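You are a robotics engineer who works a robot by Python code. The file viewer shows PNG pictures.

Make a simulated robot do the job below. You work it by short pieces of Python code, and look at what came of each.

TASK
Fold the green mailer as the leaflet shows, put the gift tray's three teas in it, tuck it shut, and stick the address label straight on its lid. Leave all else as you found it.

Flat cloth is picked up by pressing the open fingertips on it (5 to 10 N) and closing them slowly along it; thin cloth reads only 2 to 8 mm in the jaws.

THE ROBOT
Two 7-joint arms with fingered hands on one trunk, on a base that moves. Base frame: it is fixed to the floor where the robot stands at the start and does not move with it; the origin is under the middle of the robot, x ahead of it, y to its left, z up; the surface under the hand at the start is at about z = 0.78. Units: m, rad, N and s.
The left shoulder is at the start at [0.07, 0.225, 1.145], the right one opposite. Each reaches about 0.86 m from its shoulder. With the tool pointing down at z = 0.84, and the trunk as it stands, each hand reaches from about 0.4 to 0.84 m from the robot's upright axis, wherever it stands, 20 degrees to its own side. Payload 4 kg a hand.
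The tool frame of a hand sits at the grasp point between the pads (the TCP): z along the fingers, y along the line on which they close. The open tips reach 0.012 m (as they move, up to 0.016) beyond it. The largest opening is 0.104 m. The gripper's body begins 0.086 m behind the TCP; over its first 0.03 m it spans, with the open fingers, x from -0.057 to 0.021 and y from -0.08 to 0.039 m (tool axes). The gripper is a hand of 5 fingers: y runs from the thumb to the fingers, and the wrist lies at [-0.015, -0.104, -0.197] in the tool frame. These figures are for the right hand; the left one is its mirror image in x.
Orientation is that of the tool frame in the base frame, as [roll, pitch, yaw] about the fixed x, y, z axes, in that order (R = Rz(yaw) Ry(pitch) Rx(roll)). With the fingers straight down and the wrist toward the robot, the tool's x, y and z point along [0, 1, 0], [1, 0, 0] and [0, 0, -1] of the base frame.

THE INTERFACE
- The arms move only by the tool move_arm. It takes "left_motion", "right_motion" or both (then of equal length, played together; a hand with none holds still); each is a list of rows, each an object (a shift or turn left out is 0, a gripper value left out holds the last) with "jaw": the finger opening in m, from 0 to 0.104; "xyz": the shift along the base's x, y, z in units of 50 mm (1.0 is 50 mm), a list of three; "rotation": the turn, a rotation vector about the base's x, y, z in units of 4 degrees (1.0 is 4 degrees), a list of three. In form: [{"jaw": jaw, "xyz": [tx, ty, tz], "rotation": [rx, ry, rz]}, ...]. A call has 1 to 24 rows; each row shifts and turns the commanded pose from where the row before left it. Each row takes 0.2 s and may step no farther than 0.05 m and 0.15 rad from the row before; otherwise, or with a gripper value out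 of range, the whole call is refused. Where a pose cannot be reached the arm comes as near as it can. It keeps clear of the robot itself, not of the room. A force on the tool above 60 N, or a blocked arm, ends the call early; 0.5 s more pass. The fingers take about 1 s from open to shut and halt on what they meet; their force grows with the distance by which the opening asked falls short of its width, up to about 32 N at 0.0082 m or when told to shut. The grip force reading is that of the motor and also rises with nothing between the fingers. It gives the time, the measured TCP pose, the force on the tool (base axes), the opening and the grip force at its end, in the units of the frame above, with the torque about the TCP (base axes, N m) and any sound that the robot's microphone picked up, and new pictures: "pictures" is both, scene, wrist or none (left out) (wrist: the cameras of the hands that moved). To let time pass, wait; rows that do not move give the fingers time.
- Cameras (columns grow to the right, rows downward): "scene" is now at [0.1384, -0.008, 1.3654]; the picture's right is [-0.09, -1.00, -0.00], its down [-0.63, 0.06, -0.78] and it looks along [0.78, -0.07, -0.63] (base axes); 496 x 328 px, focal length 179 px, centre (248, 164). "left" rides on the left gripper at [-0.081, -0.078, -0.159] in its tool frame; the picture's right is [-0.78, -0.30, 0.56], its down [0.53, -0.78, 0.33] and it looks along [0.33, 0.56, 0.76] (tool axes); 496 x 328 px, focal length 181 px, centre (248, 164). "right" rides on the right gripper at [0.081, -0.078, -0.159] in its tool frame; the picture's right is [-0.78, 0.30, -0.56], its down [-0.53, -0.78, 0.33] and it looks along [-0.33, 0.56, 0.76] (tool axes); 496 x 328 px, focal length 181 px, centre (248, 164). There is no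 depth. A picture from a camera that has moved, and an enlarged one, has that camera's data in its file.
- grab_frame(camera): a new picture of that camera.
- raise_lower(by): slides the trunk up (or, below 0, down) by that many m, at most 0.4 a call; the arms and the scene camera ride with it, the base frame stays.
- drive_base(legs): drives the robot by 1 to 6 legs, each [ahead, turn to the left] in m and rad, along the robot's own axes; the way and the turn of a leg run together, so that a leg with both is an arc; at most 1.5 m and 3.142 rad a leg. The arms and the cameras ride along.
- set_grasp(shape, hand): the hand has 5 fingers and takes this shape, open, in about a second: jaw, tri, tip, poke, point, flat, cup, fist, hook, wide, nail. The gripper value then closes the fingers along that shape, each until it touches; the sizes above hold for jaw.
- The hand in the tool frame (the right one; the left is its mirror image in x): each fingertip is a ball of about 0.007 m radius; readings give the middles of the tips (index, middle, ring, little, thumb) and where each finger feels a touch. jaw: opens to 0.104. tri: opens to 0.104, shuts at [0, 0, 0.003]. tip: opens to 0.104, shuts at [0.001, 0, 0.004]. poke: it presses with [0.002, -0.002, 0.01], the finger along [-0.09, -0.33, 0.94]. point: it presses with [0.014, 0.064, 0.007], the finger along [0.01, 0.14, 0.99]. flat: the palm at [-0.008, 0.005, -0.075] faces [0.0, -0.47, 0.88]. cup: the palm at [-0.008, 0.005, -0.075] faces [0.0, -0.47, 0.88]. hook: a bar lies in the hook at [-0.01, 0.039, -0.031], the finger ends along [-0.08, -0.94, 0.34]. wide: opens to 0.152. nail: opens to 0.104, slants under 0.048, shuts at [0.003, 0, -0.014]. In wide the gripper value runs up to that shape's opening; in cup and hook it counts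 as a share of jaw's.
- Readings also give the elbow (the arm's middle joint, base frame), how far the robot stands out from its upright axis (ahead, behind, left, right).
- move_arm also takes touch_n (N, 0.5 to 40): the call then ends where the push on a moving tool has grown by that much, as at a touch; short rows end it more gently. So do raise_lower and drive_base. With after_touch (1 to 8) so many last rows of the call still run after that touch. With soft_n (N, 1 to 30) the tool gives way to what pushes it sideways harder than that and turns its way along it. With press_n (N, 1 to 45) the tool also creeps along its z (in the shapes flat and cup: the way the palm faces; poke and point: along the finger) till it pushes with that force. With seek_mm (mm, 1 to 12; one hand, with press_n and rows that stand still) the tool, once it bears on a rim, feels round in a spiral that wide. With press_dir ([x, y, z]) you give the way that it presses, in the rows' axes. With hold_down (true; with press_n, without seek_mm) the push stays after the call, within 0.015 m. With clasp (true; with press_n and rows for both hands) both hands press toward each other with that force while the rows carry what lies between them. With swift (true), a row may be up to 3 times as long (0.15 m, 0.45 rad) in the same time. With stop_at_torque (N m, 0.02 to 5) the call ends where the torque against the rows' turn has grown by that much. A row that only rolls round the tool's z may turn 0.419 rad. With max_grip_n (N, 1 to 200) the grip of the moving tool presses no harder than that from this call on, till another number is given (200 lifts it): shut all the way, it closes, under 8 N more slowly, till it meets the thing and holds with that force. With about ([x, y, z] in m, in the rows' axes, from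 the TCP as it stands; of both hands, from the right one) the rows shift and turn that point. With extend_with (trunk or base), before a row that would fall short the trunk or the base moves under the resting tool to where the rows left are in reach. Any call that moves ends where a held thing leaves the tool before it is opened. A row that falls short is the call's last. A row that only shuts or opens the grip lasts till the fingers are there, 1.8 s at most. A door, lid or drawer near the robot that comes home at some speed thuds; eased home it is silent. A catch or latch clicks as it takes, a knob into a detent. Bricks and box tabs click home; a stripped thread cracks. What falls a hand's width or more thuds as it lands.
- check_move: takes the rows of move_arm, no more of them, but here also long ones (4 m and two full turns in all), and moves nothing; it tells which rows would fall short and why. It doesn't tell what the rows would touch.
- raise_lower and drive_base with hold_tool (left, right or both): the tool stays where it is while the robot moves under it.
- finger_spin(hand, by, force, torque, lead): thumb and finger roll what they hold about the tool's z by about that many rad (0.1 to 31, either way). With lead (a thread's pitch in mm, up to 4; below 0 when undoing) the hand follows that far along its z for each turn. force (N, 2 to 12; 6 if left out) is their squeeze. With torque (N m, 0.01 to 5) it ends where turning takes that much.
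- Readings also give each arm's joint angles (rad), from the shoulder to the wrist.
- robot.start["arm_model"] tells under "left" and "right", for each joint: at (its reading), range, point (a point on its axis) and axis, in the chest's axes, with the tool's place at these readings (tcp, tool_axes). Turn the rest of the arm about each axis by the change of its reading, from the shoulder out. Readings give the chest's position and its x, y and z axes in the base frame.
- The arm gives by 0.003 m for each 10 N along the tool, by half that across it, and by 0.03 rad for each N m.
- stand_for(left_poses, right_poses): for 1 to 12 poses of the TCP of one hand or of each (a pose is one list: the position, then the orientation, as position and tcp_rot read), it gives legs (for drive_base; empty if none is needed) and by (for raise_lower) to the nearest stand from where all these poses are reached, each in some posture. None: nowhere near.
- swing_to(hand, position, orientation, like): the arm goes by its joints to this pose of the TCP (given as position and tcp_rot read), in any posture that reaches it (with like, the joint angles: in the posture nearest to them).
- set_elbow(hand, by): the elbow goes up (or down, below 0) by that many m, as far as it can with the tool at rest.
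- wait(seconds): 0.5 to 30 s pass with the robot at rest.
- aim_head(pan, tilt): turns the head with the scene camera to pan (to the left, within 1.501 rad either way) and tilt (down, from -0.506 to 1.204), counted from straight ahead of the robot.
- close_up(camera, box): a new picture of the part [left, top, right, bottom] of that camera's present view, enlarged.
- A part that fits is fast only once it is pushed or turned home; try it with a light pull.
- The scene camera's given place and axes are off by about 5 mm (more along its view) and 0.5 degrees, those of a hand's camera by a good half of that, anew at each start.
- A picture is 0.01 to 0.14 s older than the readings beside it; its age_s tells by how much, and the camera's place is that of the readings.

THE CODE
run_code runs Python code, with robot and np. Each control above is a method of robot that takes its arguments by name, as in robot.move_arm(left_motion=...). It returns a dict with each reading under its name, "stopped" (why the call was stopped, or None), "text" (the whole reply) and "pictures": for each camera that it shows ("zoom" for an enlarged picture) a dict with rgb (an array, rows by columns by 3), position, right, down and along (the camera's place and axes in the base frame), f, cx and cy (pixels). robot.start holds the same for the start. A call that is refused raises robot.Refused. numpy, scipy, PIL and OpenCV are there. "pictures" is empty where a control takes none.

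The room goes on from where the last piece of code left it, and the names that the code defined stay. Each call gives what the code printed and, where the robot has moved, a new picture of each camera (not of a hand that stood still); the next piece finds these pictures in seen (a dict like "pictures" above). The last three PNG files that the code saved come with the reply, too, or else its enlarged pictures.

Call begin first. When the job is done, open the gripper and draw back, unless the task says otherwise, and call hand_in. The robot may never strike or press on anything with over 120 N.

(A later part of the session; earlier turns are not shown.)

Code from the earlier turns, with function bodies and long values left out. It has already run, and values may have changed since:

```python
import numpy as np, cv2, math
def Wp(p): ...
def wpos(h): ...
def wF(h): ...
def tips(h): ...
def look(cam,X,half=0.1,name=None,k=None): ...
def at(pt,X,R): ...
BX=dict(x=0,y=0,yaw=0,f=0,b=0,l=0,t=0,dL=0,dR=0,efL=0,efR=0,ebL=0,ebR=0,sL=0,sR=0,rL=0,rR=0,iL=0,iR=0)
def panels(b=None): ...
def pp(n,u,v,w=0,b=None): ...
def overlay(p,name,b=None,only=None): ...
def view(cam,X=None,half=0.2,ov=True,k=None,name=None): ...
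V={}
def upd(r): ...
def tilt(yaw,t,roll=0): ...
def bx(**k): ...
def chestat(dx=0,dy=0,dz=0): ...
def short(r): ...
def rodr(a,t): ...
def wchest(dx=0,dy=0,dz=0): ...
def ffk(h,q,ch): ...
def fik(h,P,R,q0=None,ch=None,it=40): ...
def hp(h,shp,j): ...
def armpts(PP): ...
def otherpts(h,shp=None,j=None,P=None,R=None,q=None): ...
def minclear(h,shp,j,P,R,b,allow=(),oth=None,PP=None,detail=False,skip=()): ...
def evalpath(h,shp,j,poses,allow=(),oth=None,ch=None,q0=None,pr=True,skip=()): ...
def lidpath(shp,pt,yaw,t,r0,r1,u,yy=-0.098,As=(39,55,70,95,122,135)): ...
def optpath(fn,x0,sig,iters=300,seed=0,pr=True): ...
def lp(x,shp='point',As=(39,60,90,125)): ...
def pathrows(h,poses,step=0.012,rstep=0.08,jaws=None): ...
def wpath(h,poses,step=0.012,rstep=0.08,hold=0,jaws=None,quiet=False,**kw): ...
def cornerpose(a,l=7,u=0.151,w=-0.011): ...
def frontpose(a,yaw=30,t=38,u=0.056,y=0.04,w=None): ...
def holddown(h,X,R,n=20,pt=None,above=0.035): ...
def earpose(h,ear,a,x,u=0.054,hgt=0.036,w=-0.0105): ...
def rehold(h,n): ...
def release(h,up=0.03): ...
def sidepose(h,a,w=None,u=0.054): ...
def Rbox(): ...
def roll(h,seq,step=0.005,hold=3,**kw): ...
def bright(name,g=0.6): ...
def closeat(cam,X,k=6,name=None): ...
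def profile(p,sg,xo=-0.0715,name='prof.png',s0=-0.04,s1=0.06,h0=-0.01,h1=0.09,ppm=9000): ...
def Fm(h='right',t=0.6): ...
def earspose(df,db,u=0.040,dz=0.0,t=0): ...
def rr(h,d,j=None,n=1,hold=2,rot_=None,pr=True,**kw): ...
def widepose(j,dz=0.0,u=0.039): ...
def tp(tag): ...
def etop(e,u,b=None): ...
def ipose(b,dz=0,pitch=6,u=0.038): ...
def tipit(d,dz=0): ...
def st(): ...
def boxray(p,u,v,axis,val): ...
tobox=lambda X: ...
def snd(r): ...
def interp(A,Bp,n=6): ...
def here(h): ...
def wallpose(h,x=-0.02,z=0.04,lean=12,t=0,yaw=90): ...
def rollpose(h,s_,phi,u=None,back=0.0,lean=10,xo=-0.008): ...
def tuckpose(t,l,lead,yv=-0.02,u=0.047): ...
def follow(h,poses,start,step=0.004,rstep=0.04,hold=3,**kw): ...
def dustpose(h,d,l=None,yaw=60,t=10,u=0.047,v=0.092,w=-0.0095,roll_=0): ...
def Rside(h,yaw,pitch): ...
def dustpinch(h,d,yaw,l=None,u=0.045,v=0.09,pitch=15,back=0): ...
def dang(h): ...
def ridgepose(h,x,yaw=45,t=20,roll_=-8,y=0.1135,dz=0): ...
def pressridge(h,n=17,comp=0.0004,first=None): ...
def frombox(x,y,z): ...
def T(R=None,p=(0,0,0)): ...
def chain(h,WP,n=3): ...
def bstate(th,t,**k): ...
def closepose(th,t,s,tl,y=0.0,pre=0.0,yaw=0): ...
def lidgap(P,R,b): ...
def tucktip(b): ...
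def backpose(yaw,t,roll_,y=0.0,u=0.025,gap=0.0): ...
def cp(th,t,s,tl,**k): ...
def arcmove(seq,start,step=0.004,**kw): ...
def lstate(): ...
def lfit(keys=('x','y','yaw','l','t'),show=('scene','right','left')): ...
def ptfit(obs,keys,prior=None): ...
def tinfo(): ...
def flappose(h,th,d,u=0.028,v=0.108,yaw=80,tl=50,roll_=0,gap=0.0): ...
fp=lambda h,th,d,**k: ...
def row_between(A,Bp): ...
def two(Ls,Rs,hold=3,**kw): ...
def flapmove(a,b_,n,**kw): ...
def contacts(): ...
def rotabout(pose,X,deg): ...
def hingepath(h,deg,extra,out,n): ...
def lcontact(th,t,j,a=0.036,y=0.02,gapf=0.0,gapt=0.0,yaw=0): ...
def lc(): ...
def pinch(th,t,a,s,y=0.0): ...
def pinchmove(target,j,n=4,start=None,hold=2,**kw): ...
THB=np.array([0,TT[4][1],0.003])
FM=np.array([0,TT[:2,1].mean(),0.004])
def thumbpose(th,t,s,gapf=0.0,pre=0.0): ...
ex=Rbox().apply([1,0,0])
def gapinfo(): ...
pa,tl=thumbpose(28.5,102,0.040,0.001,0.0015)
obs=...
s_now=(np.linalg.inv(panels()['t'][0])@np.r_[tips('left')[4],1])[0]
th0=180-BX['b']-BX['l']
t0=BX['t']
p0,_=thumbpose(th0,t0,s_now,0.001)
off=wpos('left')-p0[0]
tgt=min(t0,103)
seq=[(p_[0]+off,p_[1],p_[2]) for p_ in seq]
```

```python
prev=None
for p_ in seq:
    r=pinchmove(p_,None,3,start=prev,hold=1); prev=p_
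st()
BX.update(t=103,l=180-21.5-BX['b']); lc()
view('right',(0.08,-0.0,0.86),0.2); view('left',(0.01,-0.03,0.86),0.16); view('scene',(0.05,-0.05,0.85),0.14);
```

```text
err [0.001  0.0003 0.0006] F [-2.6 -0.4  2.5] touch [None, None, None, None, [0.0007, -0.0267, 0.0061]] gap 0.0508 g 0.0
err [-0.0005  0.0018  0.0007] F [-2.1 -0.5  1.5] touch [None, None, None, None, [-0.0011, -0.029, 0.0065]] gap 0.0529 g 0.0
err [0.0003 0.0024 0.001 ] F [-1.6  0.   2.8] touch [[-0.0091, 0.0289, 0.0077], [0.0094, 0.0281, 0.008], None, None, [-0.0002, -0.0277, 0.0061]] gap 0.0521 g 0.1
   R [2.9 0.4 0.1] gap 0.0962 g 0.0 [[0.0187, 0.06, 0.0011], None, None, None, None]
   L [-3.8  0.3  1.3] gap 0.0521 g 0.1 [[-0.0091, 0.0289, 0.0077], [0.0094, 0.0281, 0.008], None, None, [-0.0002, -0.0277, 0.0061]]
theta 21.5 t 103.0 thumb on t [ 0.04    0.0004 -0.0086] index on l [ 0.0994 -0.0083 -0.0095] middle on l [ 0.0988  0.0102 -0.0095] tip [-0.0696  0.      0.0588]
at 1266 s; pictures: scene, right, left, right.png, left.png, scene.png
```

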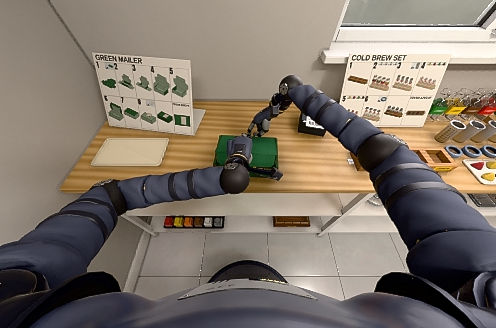

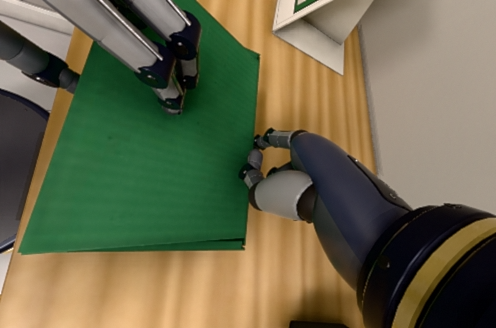

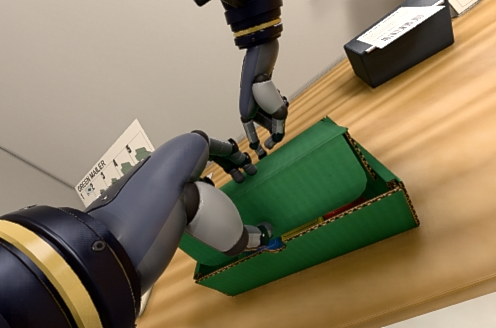

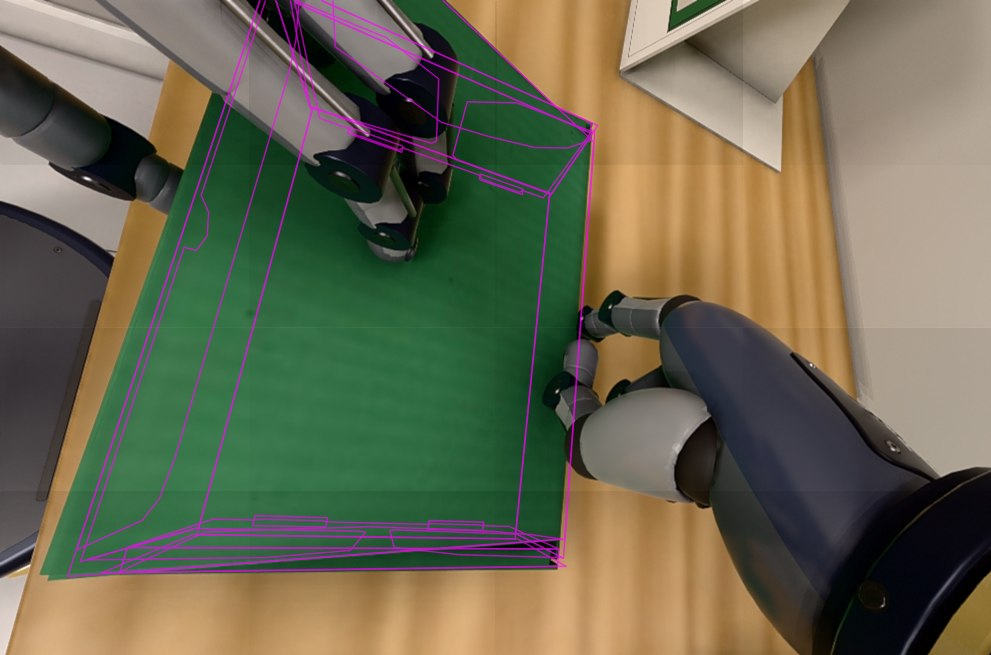

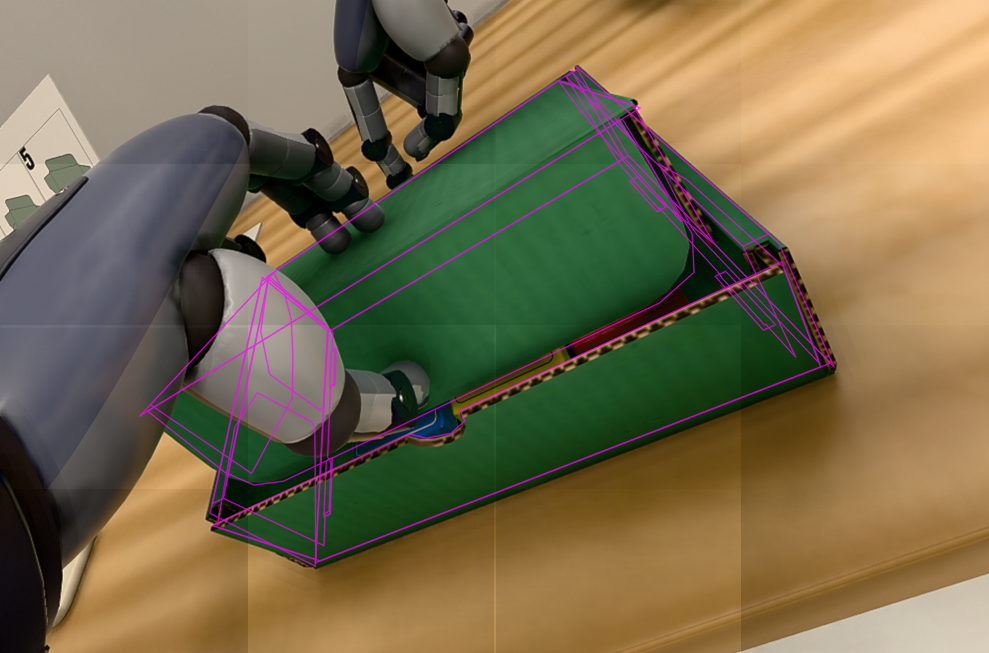

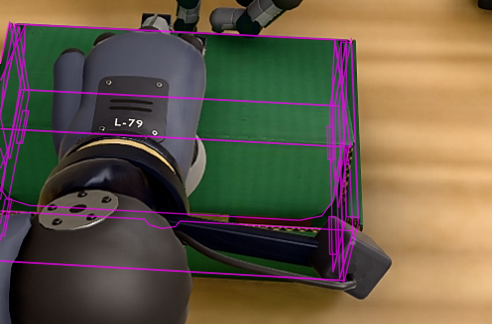

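```python
p_=thumbpose(18.5,101,s_now,-0.0005)[0]; p_=(p_[0]+off,p_[1],p_[2])
r=pinchmove(p_,None,3,start=prev,hold=1)
Fc=p_[0]+p_[1].apply(FM)
Rn=tilt(BX['yaw'],10,0); Fn=Fc+Rbox().apply([-0.004,0,-0.004]); pn=(at(FM,Fn,Rn),Rn,BX)
poses=[]
for k in range(1,9):
    Rk_=interp(p_,pn,8)[k-1][1]; poses.append((at(FM,Fc+(Fn-Fc)*k/8,Rk_),Rk_))
r=follow('left',poses,p_,step=0.01,rstep=0.06,hold=3); lstate()
BX.update(t=95,l=180-15.5-BX['b']); lc()
view('right',(0.08,-0.0,0.86),0.2); view('left',(0.01,-0.03,0.86),0.16); view('scene',(0.05,-0.05,0.85),0.14);
```

```text
err [-0.0005  0.0015  0.0009] F [-1.4 -0.   2.4] touch [[-0.009, 0.0295, 0.0081], [0.0079, 0.0307, 0.0109], None, None, [-0.0005, -0.0289, 0.0069]] gap 0.0524 g 0.0
left err [0.0019 0.0004 0.0009] q [ 0.91  0.37 -1.25  2.02  0.21 -1.64  1.25]
F [ 1.6 -0.4  0.6] touch [None, [0.0105, 0.0317, 0.0117], None, None, None] gap 0.051 g 0.0
theta 15.5 t 95.0 thumb on t [ 0.0171 -0.0011 -0.0174] index on l [ 0.1002 -0.0105 -0.0092] middle on l [ 0.1002  0.0078 -0.0088] tip [-0.0766 -0.      0.0448]
at 1270 s; pictures: scene, left, right.png, left.png, scene.png
```

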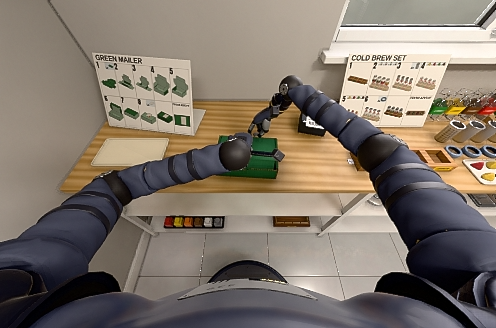

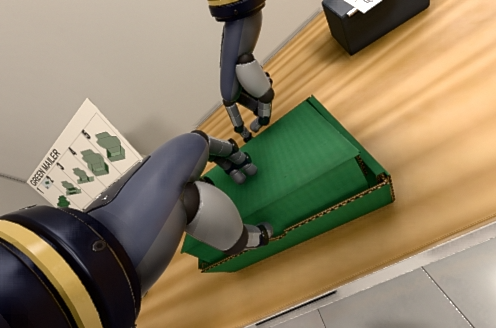

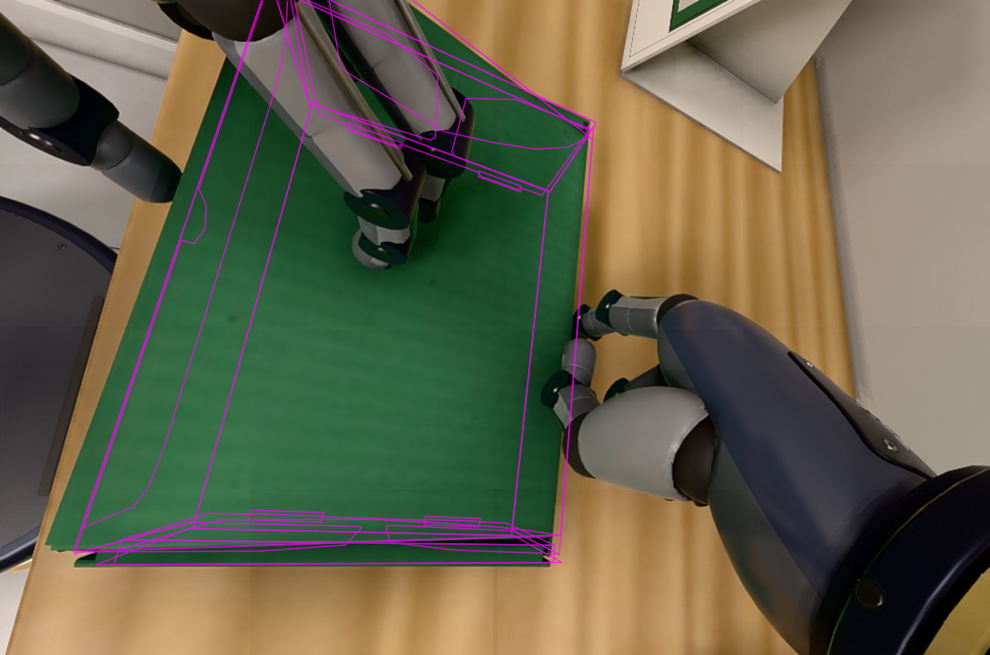

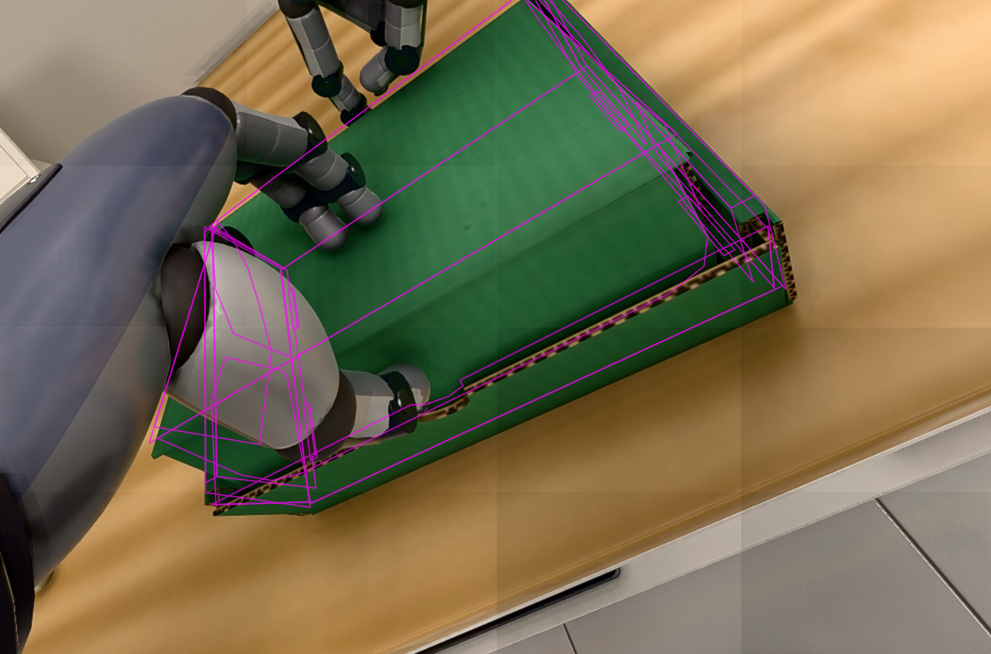

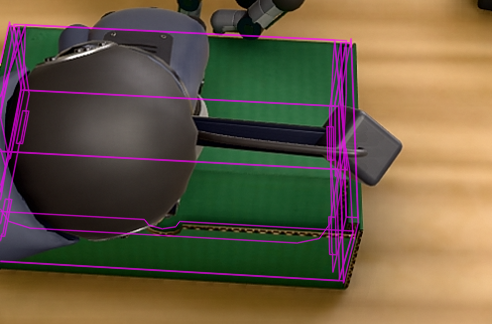

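```python
BX['x']-=0.004
A=pn; Fc=A[0]+A[1].apply(FM); Rn=tilt(BX['yaw'],0,0); Fn=Fc+Rbox().apply([-0.003,0,-0.008]); pn2=(at(FM,Fn,Rn),Rn,BX)
poses=[(at(FM,Fc+(Fn-Fc)*k/5,interp(A,pn2,5)[k-1][1]),interp(A,pn2,5)[k-1][1]) for k in range(1,6)]
r=follow('left',poses,A,step=0.01,rstep=0.06,hold=2); lstate()
for k in range(3):
    r=rr('left',[-0.0005,0,-0.006],n=4,hold=2); snd(r); print(np.round(tobox(tips('left')[1]),4))
    if np.linalg.norm(wF('left'))>8: break
BX.update(t=90,l=180-1-BX['b'])
view('right',(0.08,-0.0,0.86),0.2); view('left',(0.03,-0.03,0.85),0.18); view('scene',(0.05,-0.03,0.85),0.18);
```

```text
left err [0.0019 0.002  0.0009] q [ 0.93  0.34 -1.18  1.94  0.4  -1.7   1.18]
F [ 1.3 -0.3  2.7] touch [None, [0.0103, 0.0316, 0.0122], None, None, None] gap 0.0515 g 0.1
left [0.0306 0.0007 0.8739] F [1.  1.2 1.8] gap 0.0511 g 0.1 touch [None, [0.011, 0.0314, 0.0117], None, None, None]  
[-0.0224  0.0091  0.0877]
left [ 0.0299 -0.0002  0.8683] F [-1.3 -0.5  2.4] gap 0.0511 g 0.0 touch [None, [0.0094, 0.0323, 0.0114], None, None, None]  
[-0.021   0.0074  0.0829]
left [0.0311 0.0004 0.8612] F [-0.3 -0.5  2.6] gap 0.0514 g 0.2 touch [None, [0.0099, 0.0332, 0.0128], None, None, None]  
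[-0.0194  0.0084  0.0752]
at 1275 s; pictures: scene, left, right.png, left.png, scene.png
```

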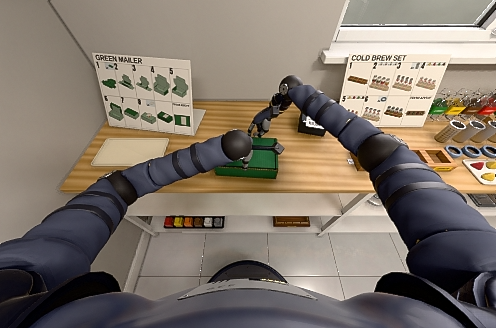

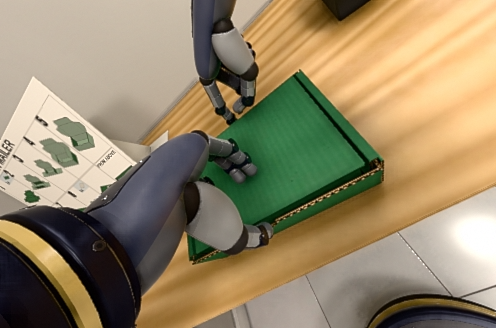

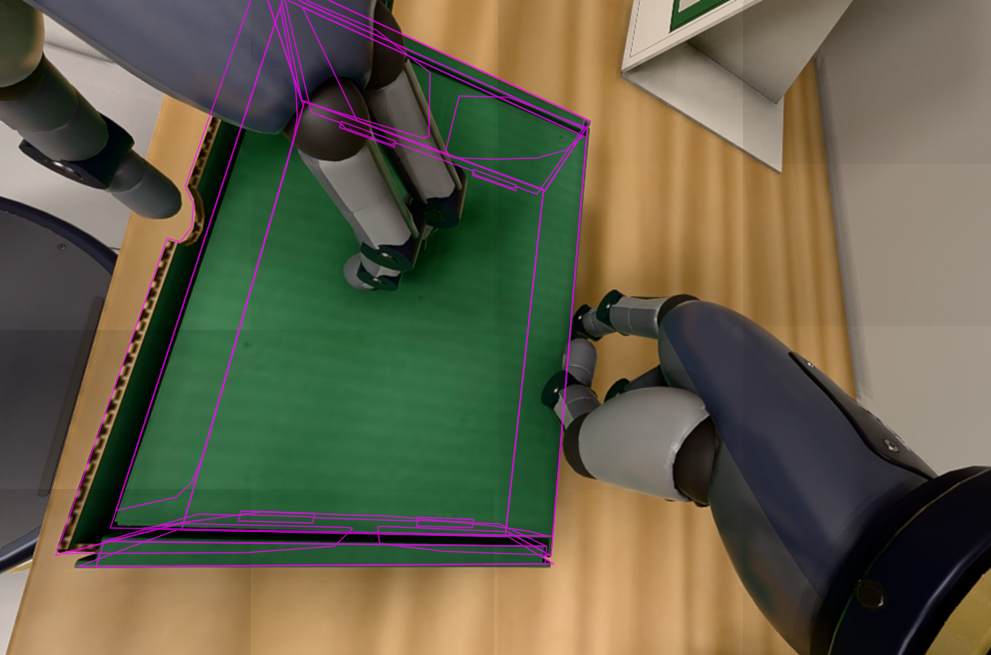

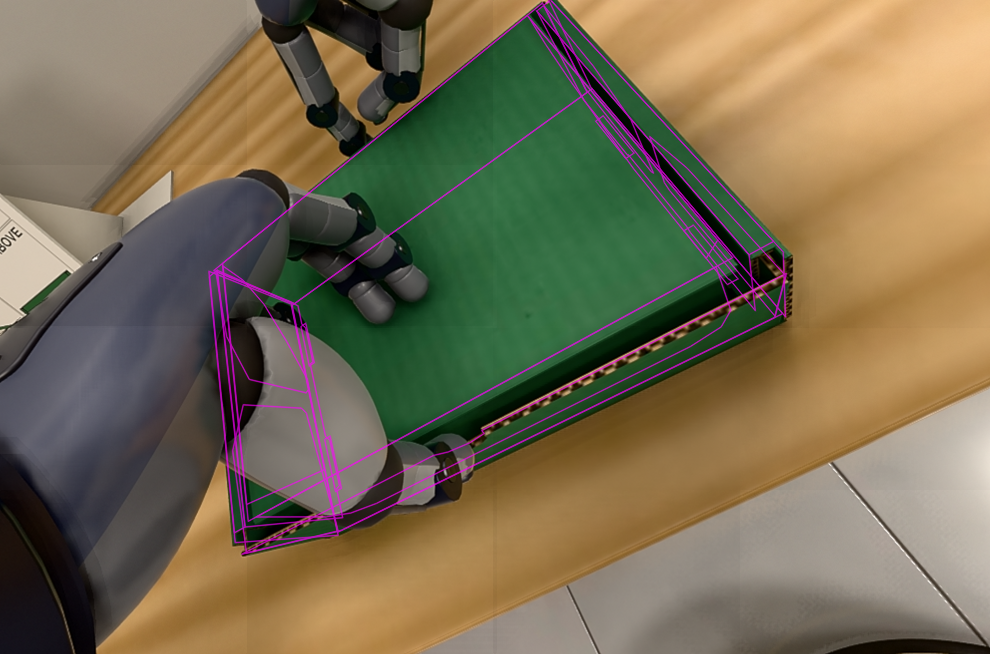

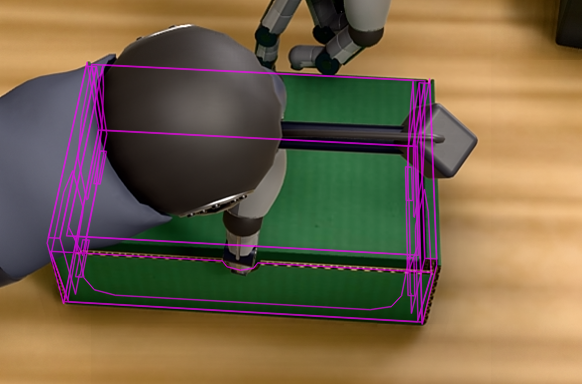

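```python
for k in range(5):
    r=rr('left',[0,0,-0.002],n=2,hold=3); snd(r); print(np.round(tobox(tips('left')[1]),4))
    if np.linalg.norm(wF('left'))>7: break
view('right',(0.08,-0.0,0.86),0.2,ov=False); view('left',(0.03,-0.03,0.85),0.18,ov=False);
```

```text
left [ 0.0289 -0.0007  0.8596] F [-0.3 -0.4  2. ] gap 0.052 g 0.1 touch [None, [0.0104, 0.0336, 0.0126], None, None, None]  
[-0.0216  0.0071  0.0736]
left [ 0.0306 -0.0004  0.8589] F [0.5 0.8 4.9] gap 0.0516 g 0.1 touch [[-0.013, 0.0353, 0.012], [0.0099, 0.0315, 0.0116], None, None, None]  
[-0.0206  0.0078  0.0725]
left [0.0312 0.0018 0.8606] F [-0.3  0.1  7.8] gap 0.0518 g 0.2 touch [[-0.0131, 0.0356, 0.0117], [0.011, 0.0315, 0.012], None, None, None]  
[-0.0212  0.0096  0.0754]
at 1279 s; pictures: scene, right.png, left.png
```

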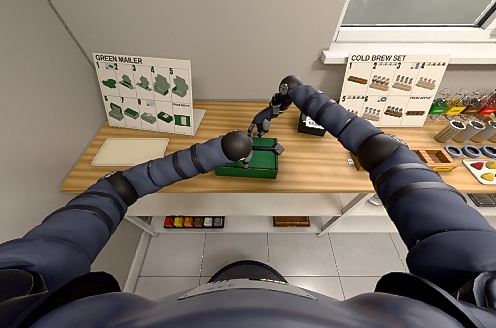

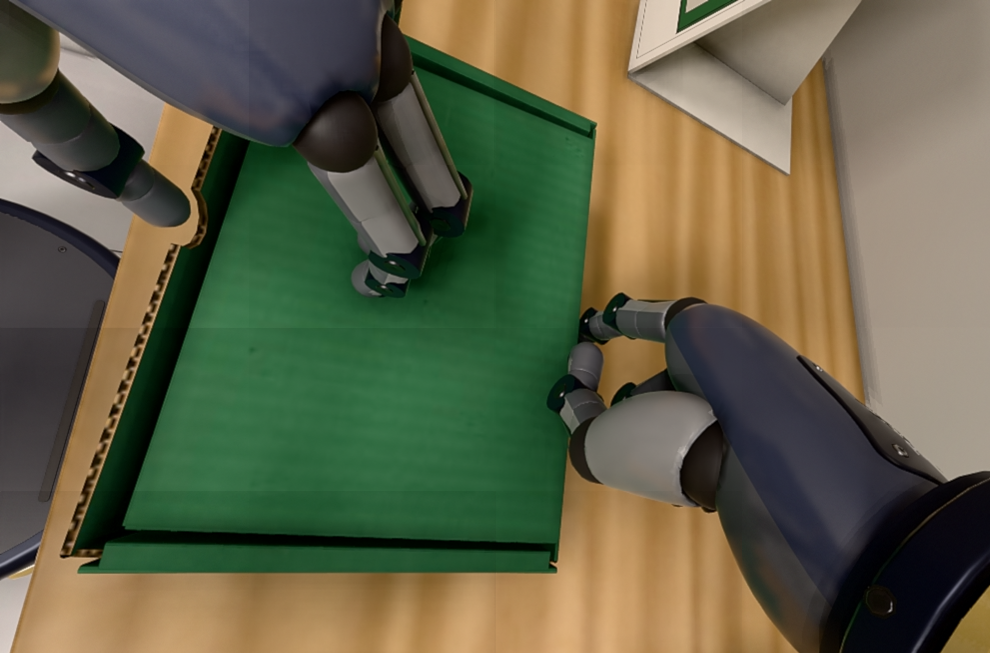

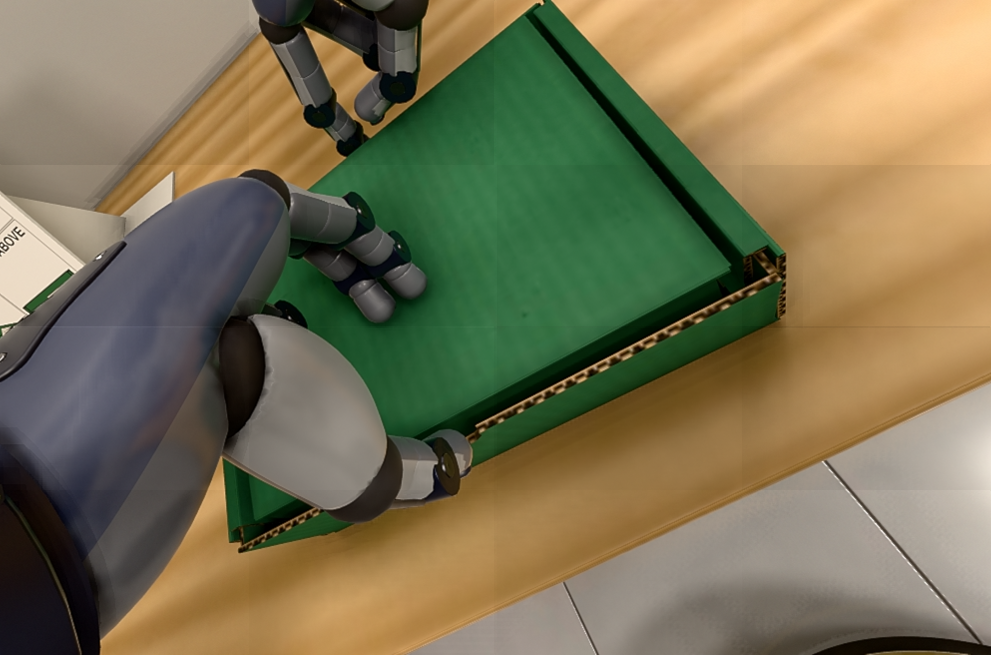

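```python
r=upd(robot.wait(seconds=12)); snd(r); print(np.round(wF('left'),1))
for k in range(5):
    r=rr('left',[0,0,0.004],n=3,hold=3); snd(r)
view('right',(0.08,-0.0,0.86),0.2,ov=False); view('left',(0.03,-0.03,0.85),0.18,ov=False);
```

```text
[-1.9 -0.1  7.3]
left [ 0.0293 -0.0011  0.8601] F [-0.6 -0.9  2.9] gap 0.0524 g 0.1 touch [None, [0.0101, 0.0339, 0.0118], None, None, None]  
left [ 0.0289 -0.0002  0.8635] F [ 0.3 -0.6  0.1] gap 0.0534 g 0.0 touch None  
left [ 0.0289 -0.0001  0.8664] F [ 0.6 -0.8  0.2] gap 0.0534 g 0.0 touch None  
left [0.0294 0.0014 0.8709] F [-0.4  0.5  0.1] gap 0.0534 g 0.0 touch None  
left [0.0288 0.0021 0.8762] F [-0.4  0.1  0.1] gap 0.0534 g 0.1 touch None
at 1298 s; pictures: scene, left, right.png, left.png
```

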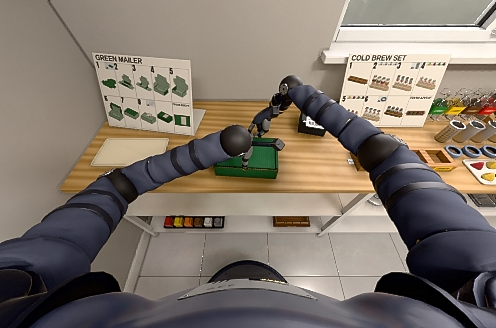

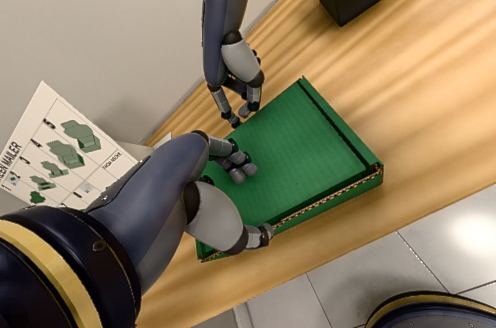

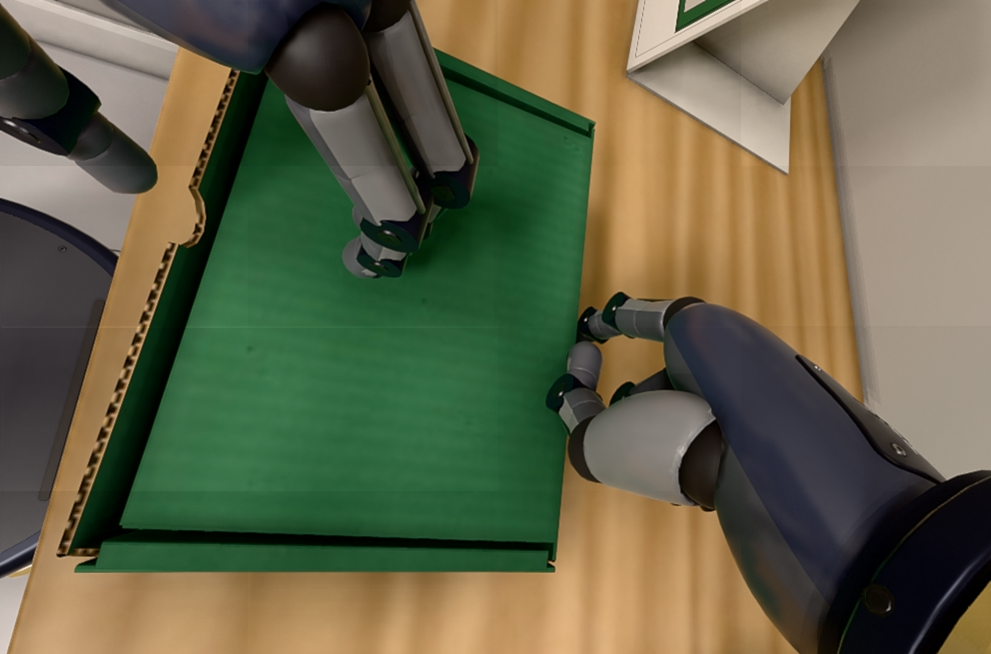

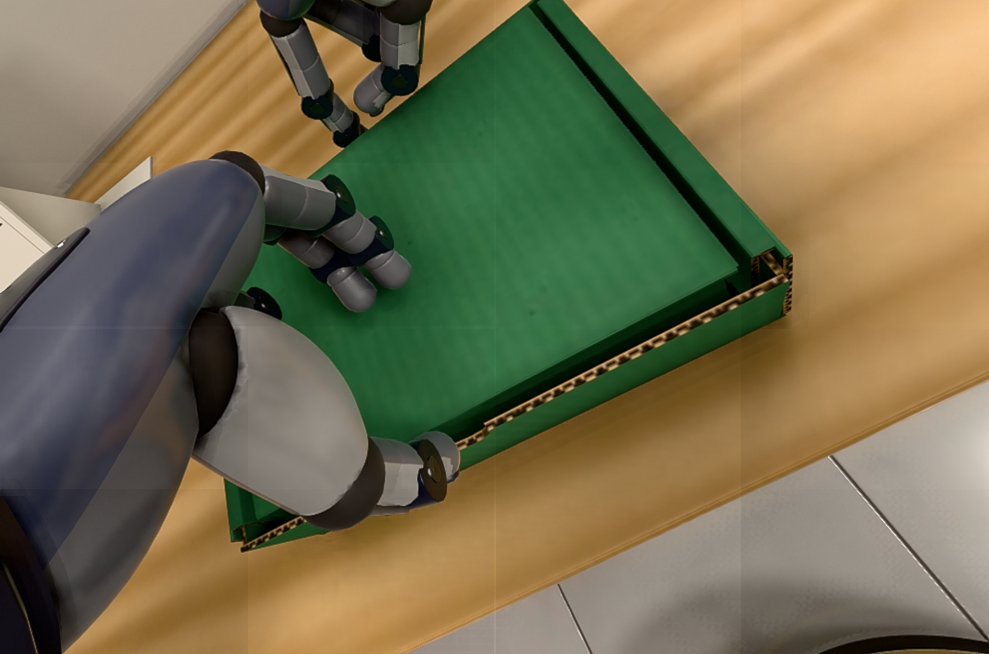

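```python
BX.update(l=180+0.5-BX['b'],t=90,dL=88,dR=88)
obs=[('left','l',.1465,-.105,-.0015,737,269),('left','f',.068,-.113,0,243,549),('left','f',.068,.113,0,787,276),('left','base',-.0755,-.1175,-.001,791,316),('left','l',0,-.105,-.0015,526,10),('left','sR',.0695,-0.0755,-0.0015,791,256),
('right','l',.1465,-.105,-.0015,121,526),('right','sR',.0695,0.0755,-0.0015,554,572),('right','sR',.0695,-0.0755,-0.0015,75,571),('right','sL',.0695,-0.0755,-0.0015,594,121),('right','f',.068,.113,0,61,554),('right','f',.0575,0,0,199,217)]
ptfit(obs,['x','y','yaw','b','l','f']); print('theta',180-BX['b']-BX['l'])
for c in ('left','right'): overlay(V[c],c+'.png')
Rf=tilt(BX['yaw'],32,0)
def wallp(gap,u=0.049): return (at(THB,pp('f',u,0.0,-0.0085-gap),Rf),Rf,BX)
Wf=[(wallp(0.008)[0]+[0,0,0.035],Rf),wallp(0.008)[:2]]
evalpath('left','tri',0.052,chain('left',Wf,3)+[wallp(0)],allow=[('thumb','f')])
```

```text
{'x': 0.0829, 'y': -0.0021, 'yaw': -4.1057, 'b': 88.5234, 'l': 93.5768, 'f': 85.3877}
[[-0.0, 0.7], [-2.5, 1.0], [-0.9, 0.1], [-0.3, 0.4], [-1.2, -1.8], [-0.2, -0.3], [-0.4, -0.2], [0.5, 0.5], [-1.4, 0.8], [1.4, -0.6], [0.1, 0.5], [-0.3, 4.6]]
theta -2.100225336948526
[0.025 0.002 0.879] q [ 0.9   0.39 -1.27  2.05  0.19 -1.65  1.27] e 0.0003 ['thumb-l 26', 'thumb-t 26', 'index-f 56', 'thumb-base 83']
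[0.021 0.002 0.882] q [ 0.86  0.42 -1.37  2.12 -0.06 -1.63  1.34] e 0.0003 ['thumb-l 25', 'thumb-t 25', 'index-f 57', 'thumb-base 81']
[0.017 0.003 0.886] q [ 0.81  0.44 -1.46  2.15 -0.33 -1.6   1.4 ] e 0.0002 ['thumb-t 24', 'thumb-l 24', 'index-f 59', 'thumb-table 79']
[0.017 0.003 0.874] q [ 0.78  0.44 -1.46  2.12 -0.36 -1.57  1.41] e 0.0001 ['thumb-t 18', 'thumb-l 18', 'ring-f 50', 'thumb-table 67']
[0.017 0.003 0.862] q [ 0.76  0.44 -1.46  2.1  -0.39 -1.55  1.42] e 0.0001 ['thumb-t 16', 'thumb-l 16', 'ring-f 38', 'thumb-table 55']
[0.017 0.003 0.851] q [ 0.74  0.44 -1.47  2.08 -0.41 -1.52  1.43] e 0.0001 ['middle-l 11', 'thumb-t 16', 'ring-f 27', 'thumb-table 44']
[0.025 0.002 0.851] q [ 0.74  0.44 -1.46  2.06 -0.4  -1.51  1.43] e 0.0001 ['thumb-t 8', 'middle-l 12', 'ring-f 27', 'thumb-base 44']
at 1298 s; pictures: left.png, right.png
```

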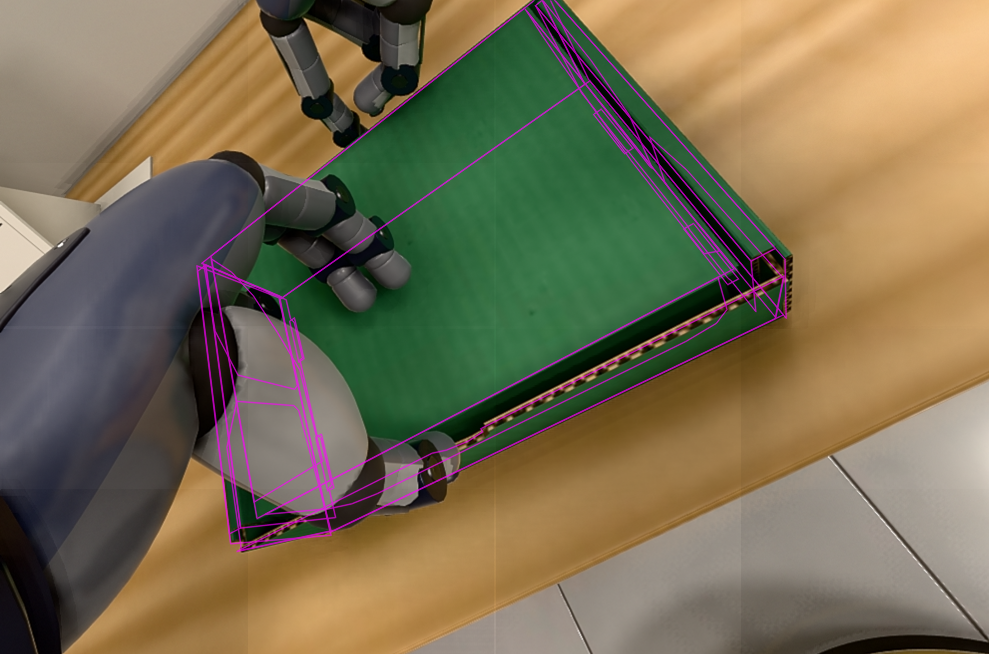

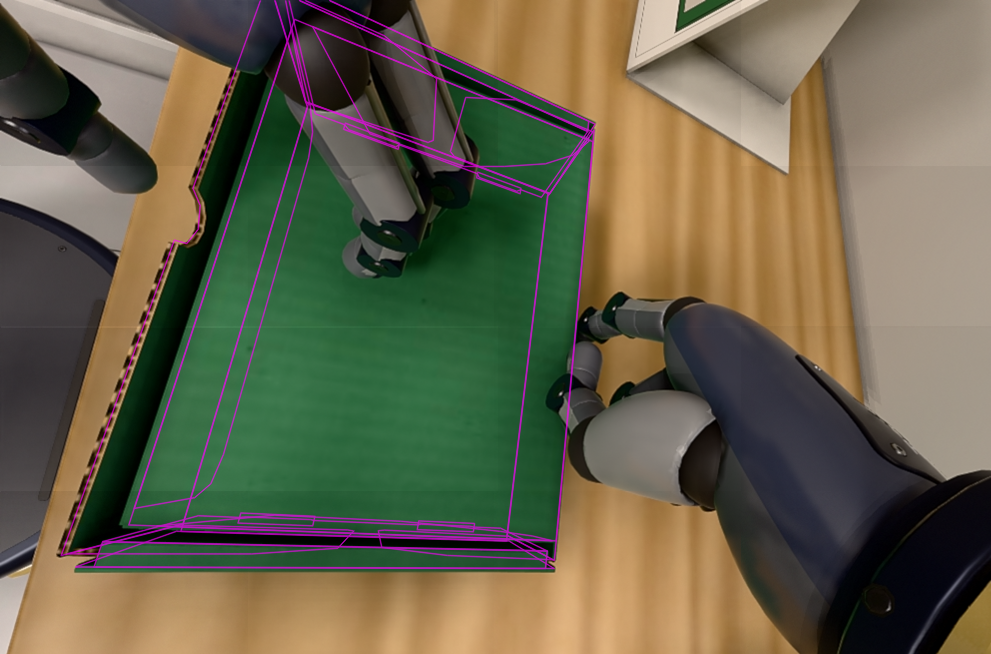

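```python
wpath('left',Wf,step=0.008,rstep=0.08,hold=1)
for k in range(10):
    r=rr('left',ex*(0.006 if k==0 else 0.003),n=2,hold=2); snd(r)
    if abs(wF('left')[0])>6.5: break
st()
view('right',(0.08,-0.0,0.86),0.2,ov=False); view('left',(0.03,-0.03,0.85),0.18,ov=False);
```

```text
left P [0.0181 0.0025 0.8483] F [-0.5  0.6 -0.9] touch None q [ 0.76  0.44 -1.5   2.07 -0.4  -1.52  1.46]
left [0.0232 0.0012 0.8481] F [0.  1.3 0.3] gap 0.0535 g 0.0 touch [None, None, None, None, [0.0, -0.0282, 0.006]]  
left [ 0.0262 -0.0009  0.8486] F [-2.   0.5  0.6] gap 0.0538 g 0.0 touch [None, None, None, None, [-0.0006, -0.0298, 0.0067]]  
left [ 0.0285 -0.0006  0.8488] F [-2.4 -0.3 -0.5] gap 0.0539 g 0.1 touch [None, None, None, None, [-0.0001, -0.0306, 0.0055]]  
left [ 0.031  -0.0002  0.8481] F [-4.4  1.  -0.3] gap 0.0535 g 0.2 touch [None, None, None, None, [-0.0002, -0.0294, 0.0059]]  
left [0.0342 0.0003 0.8501] F [-5.9  1.4 -1.7] gap 0.0527 g 0.0 touch [None, None, None, None, [0.001, -0.0302, 0.0061]]  
left [ 0.0357 -0.0021  0.8487] F [-7.1  1.1  1.7] gap 0.0534 g 0.1 touch [None, None, None, None, [0.0002, -0.0312, 0.0053]]  
   R [ 6.  -0.5 -0.3] gap 0.0 g 0.1 [[0.0176, 0.0613, 0.001], None, None, None, None]
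   L [-6.6  0.5  0.7] gap 0.0534 g 0.1 [None, None, None, None, [0.0002, -0.0312, 0.0053]]
at 1307 s; pictures: scene, right, left, right.png, left.png
```

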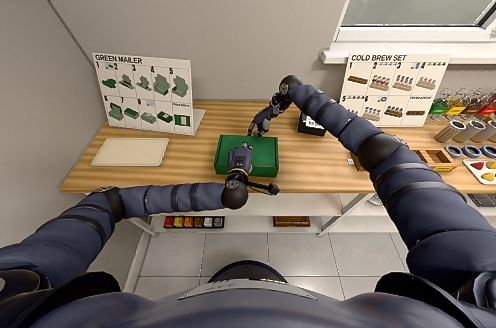

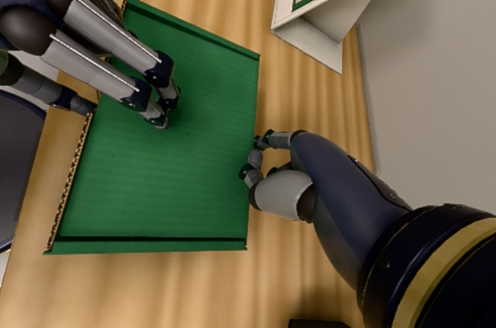

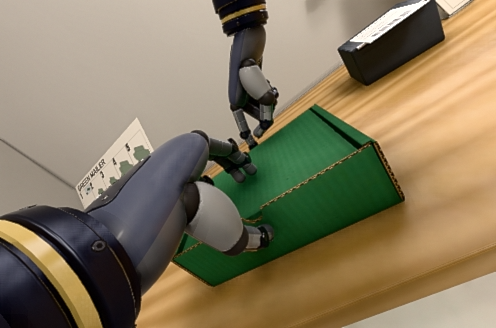

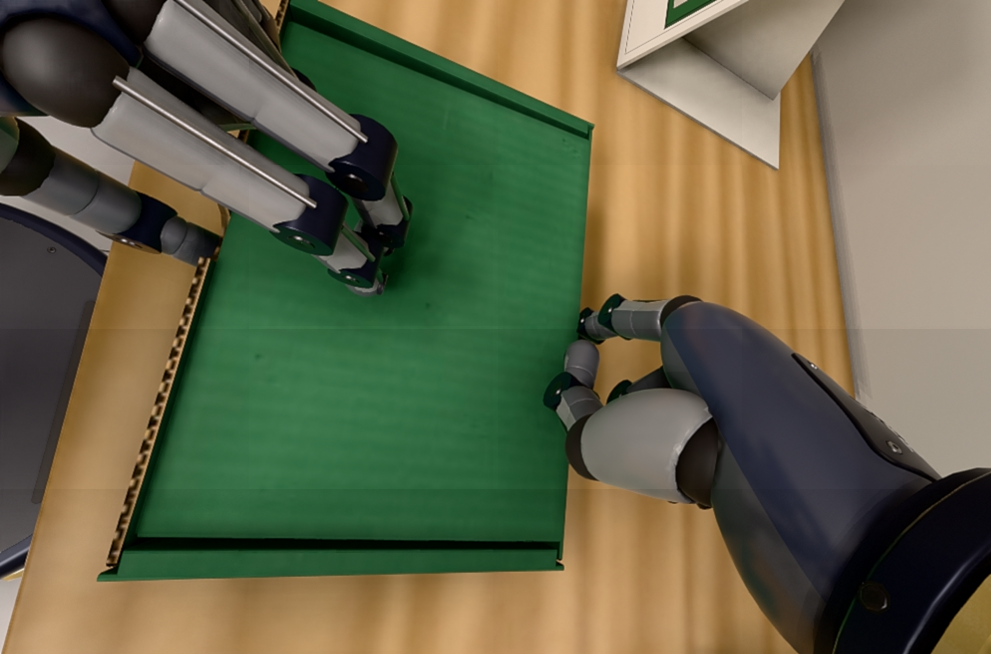

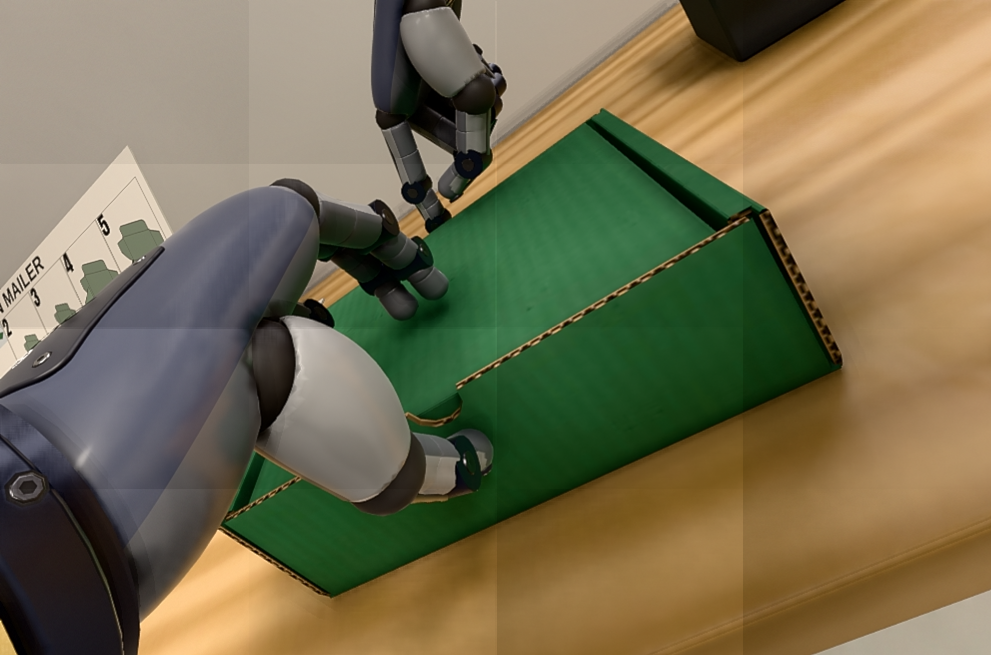

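```python
r=upd(robot.wait(seconds=10))
rr('left',-ex*0.022,n=8,hold=1)
rr('right',ex*0.012,n=4,hold=1)
view('right',(0.08,-0.0,0.86),0.2,ov=False,name='a.png')
rr('left',[-0.01,0.0,0.06],n=4,hold=0)
wpath('left',[(np.array([0.0,0.2,0.96]),tilt(-10,12,0))],step=0.025,hold=1)
rr('right',[0,-0.02,0.06],n=4,hold=0)
wpath('right',[(np.array([0.13,-0.22,0.97]),tilt(60,0,0))],step=0.025,hold=1)
view('scene',(0.08,0,0.83),0.2,ov=False); view('left',(0.08,0,0.83),0.18,ov=False);
```

```text
left [0.0163 0.001  0.8489] F [-0.2  0.7  0.7] gap 0.0523 g 0.1 touch None  
right [ 0.1666 -0.0732  0.8461] F [-0.4  0.1  0.8] gap 0.0001 g 0.0 touch None  
left [0.0064 0.0018 0.9097] F [-0.9  0.4 -0.5] gap 0.0523 g 0.1 touch None  
left P [-0.0003  0.1975  0.9605] F [0.3 0.7 0.7] touch None q [ 1.    1.17 -1.09  2.41  0.64 -1.24  1.09]
right [ 0.1656 -0.0929  0.9075] F [ 0.2 -0.3  0.6] gap 0.0001 g 0.1 touch None  
right P [ 0.1285 -0.2201  0.9696] F [0.6 0.7 0.5] touch None q [ 1.17  0.81 -0.95  1.48  1.57 -1.28 -0.51]
at 1327 s; pictures: scene, right, left, a.png, scene.png, left.png
```

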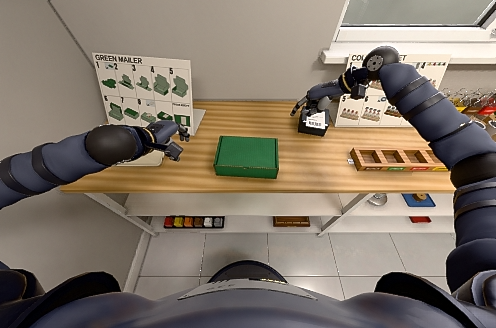

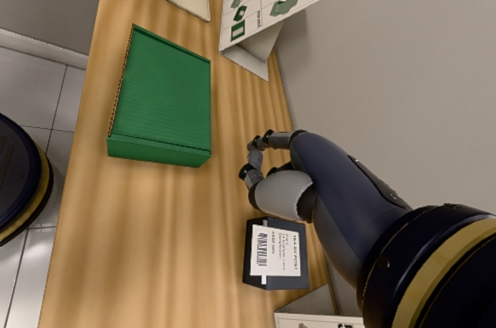

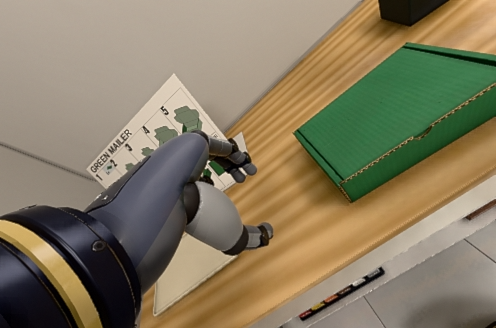

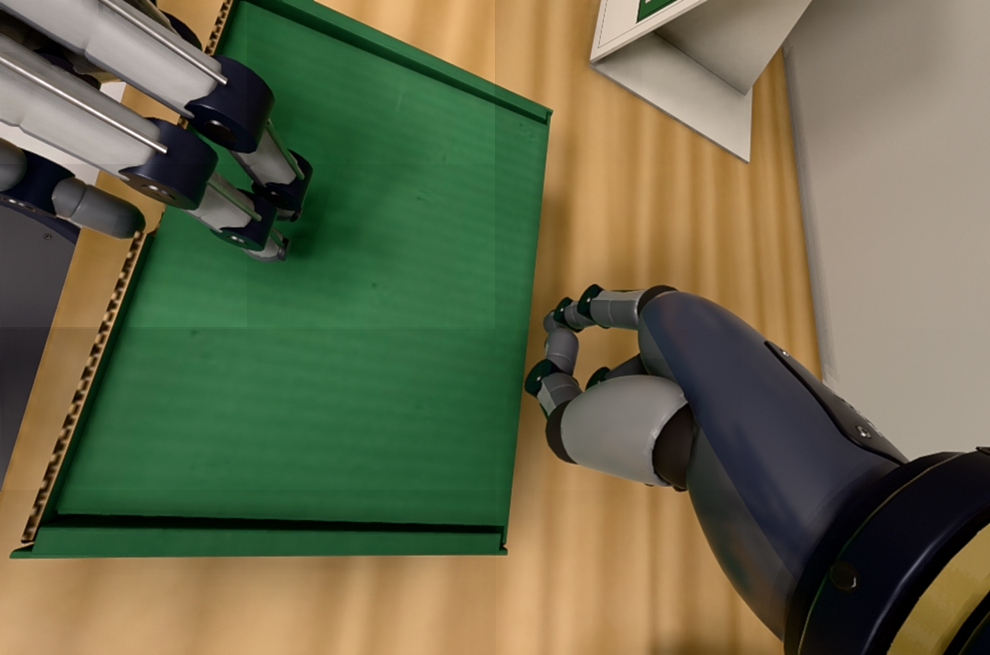

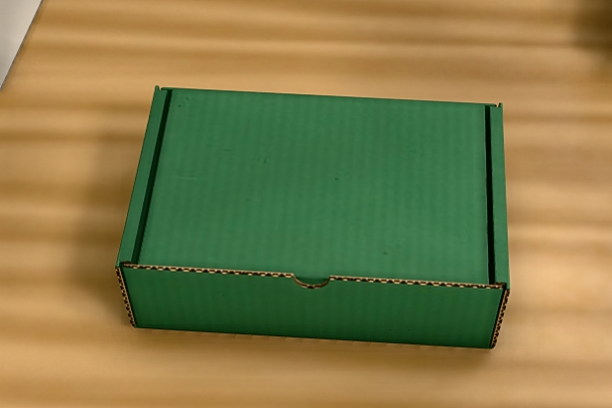

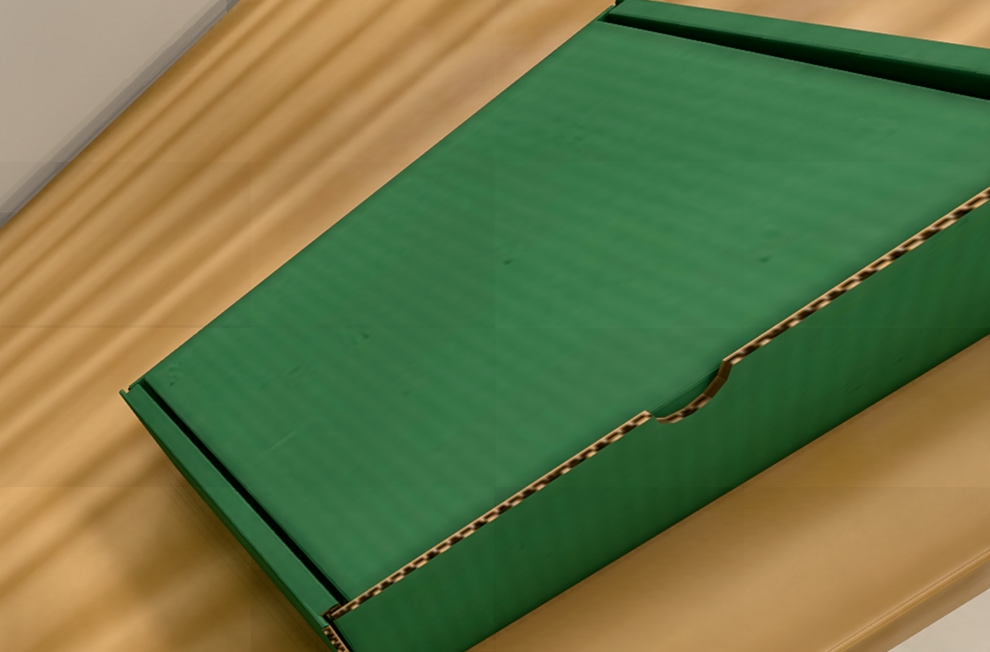

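```python
pr1=look('right',(0.28,-0.30,0.845),0.1,'a.png')
ps1=look('scene',(0.28,-0.30,0.845),0.1,'b.png')
print(Wp(pr1['position']))
```

```text
[ 0.0195 -0.2476  1.1287]
at 1327 s; pictures: a.png, b.png
```

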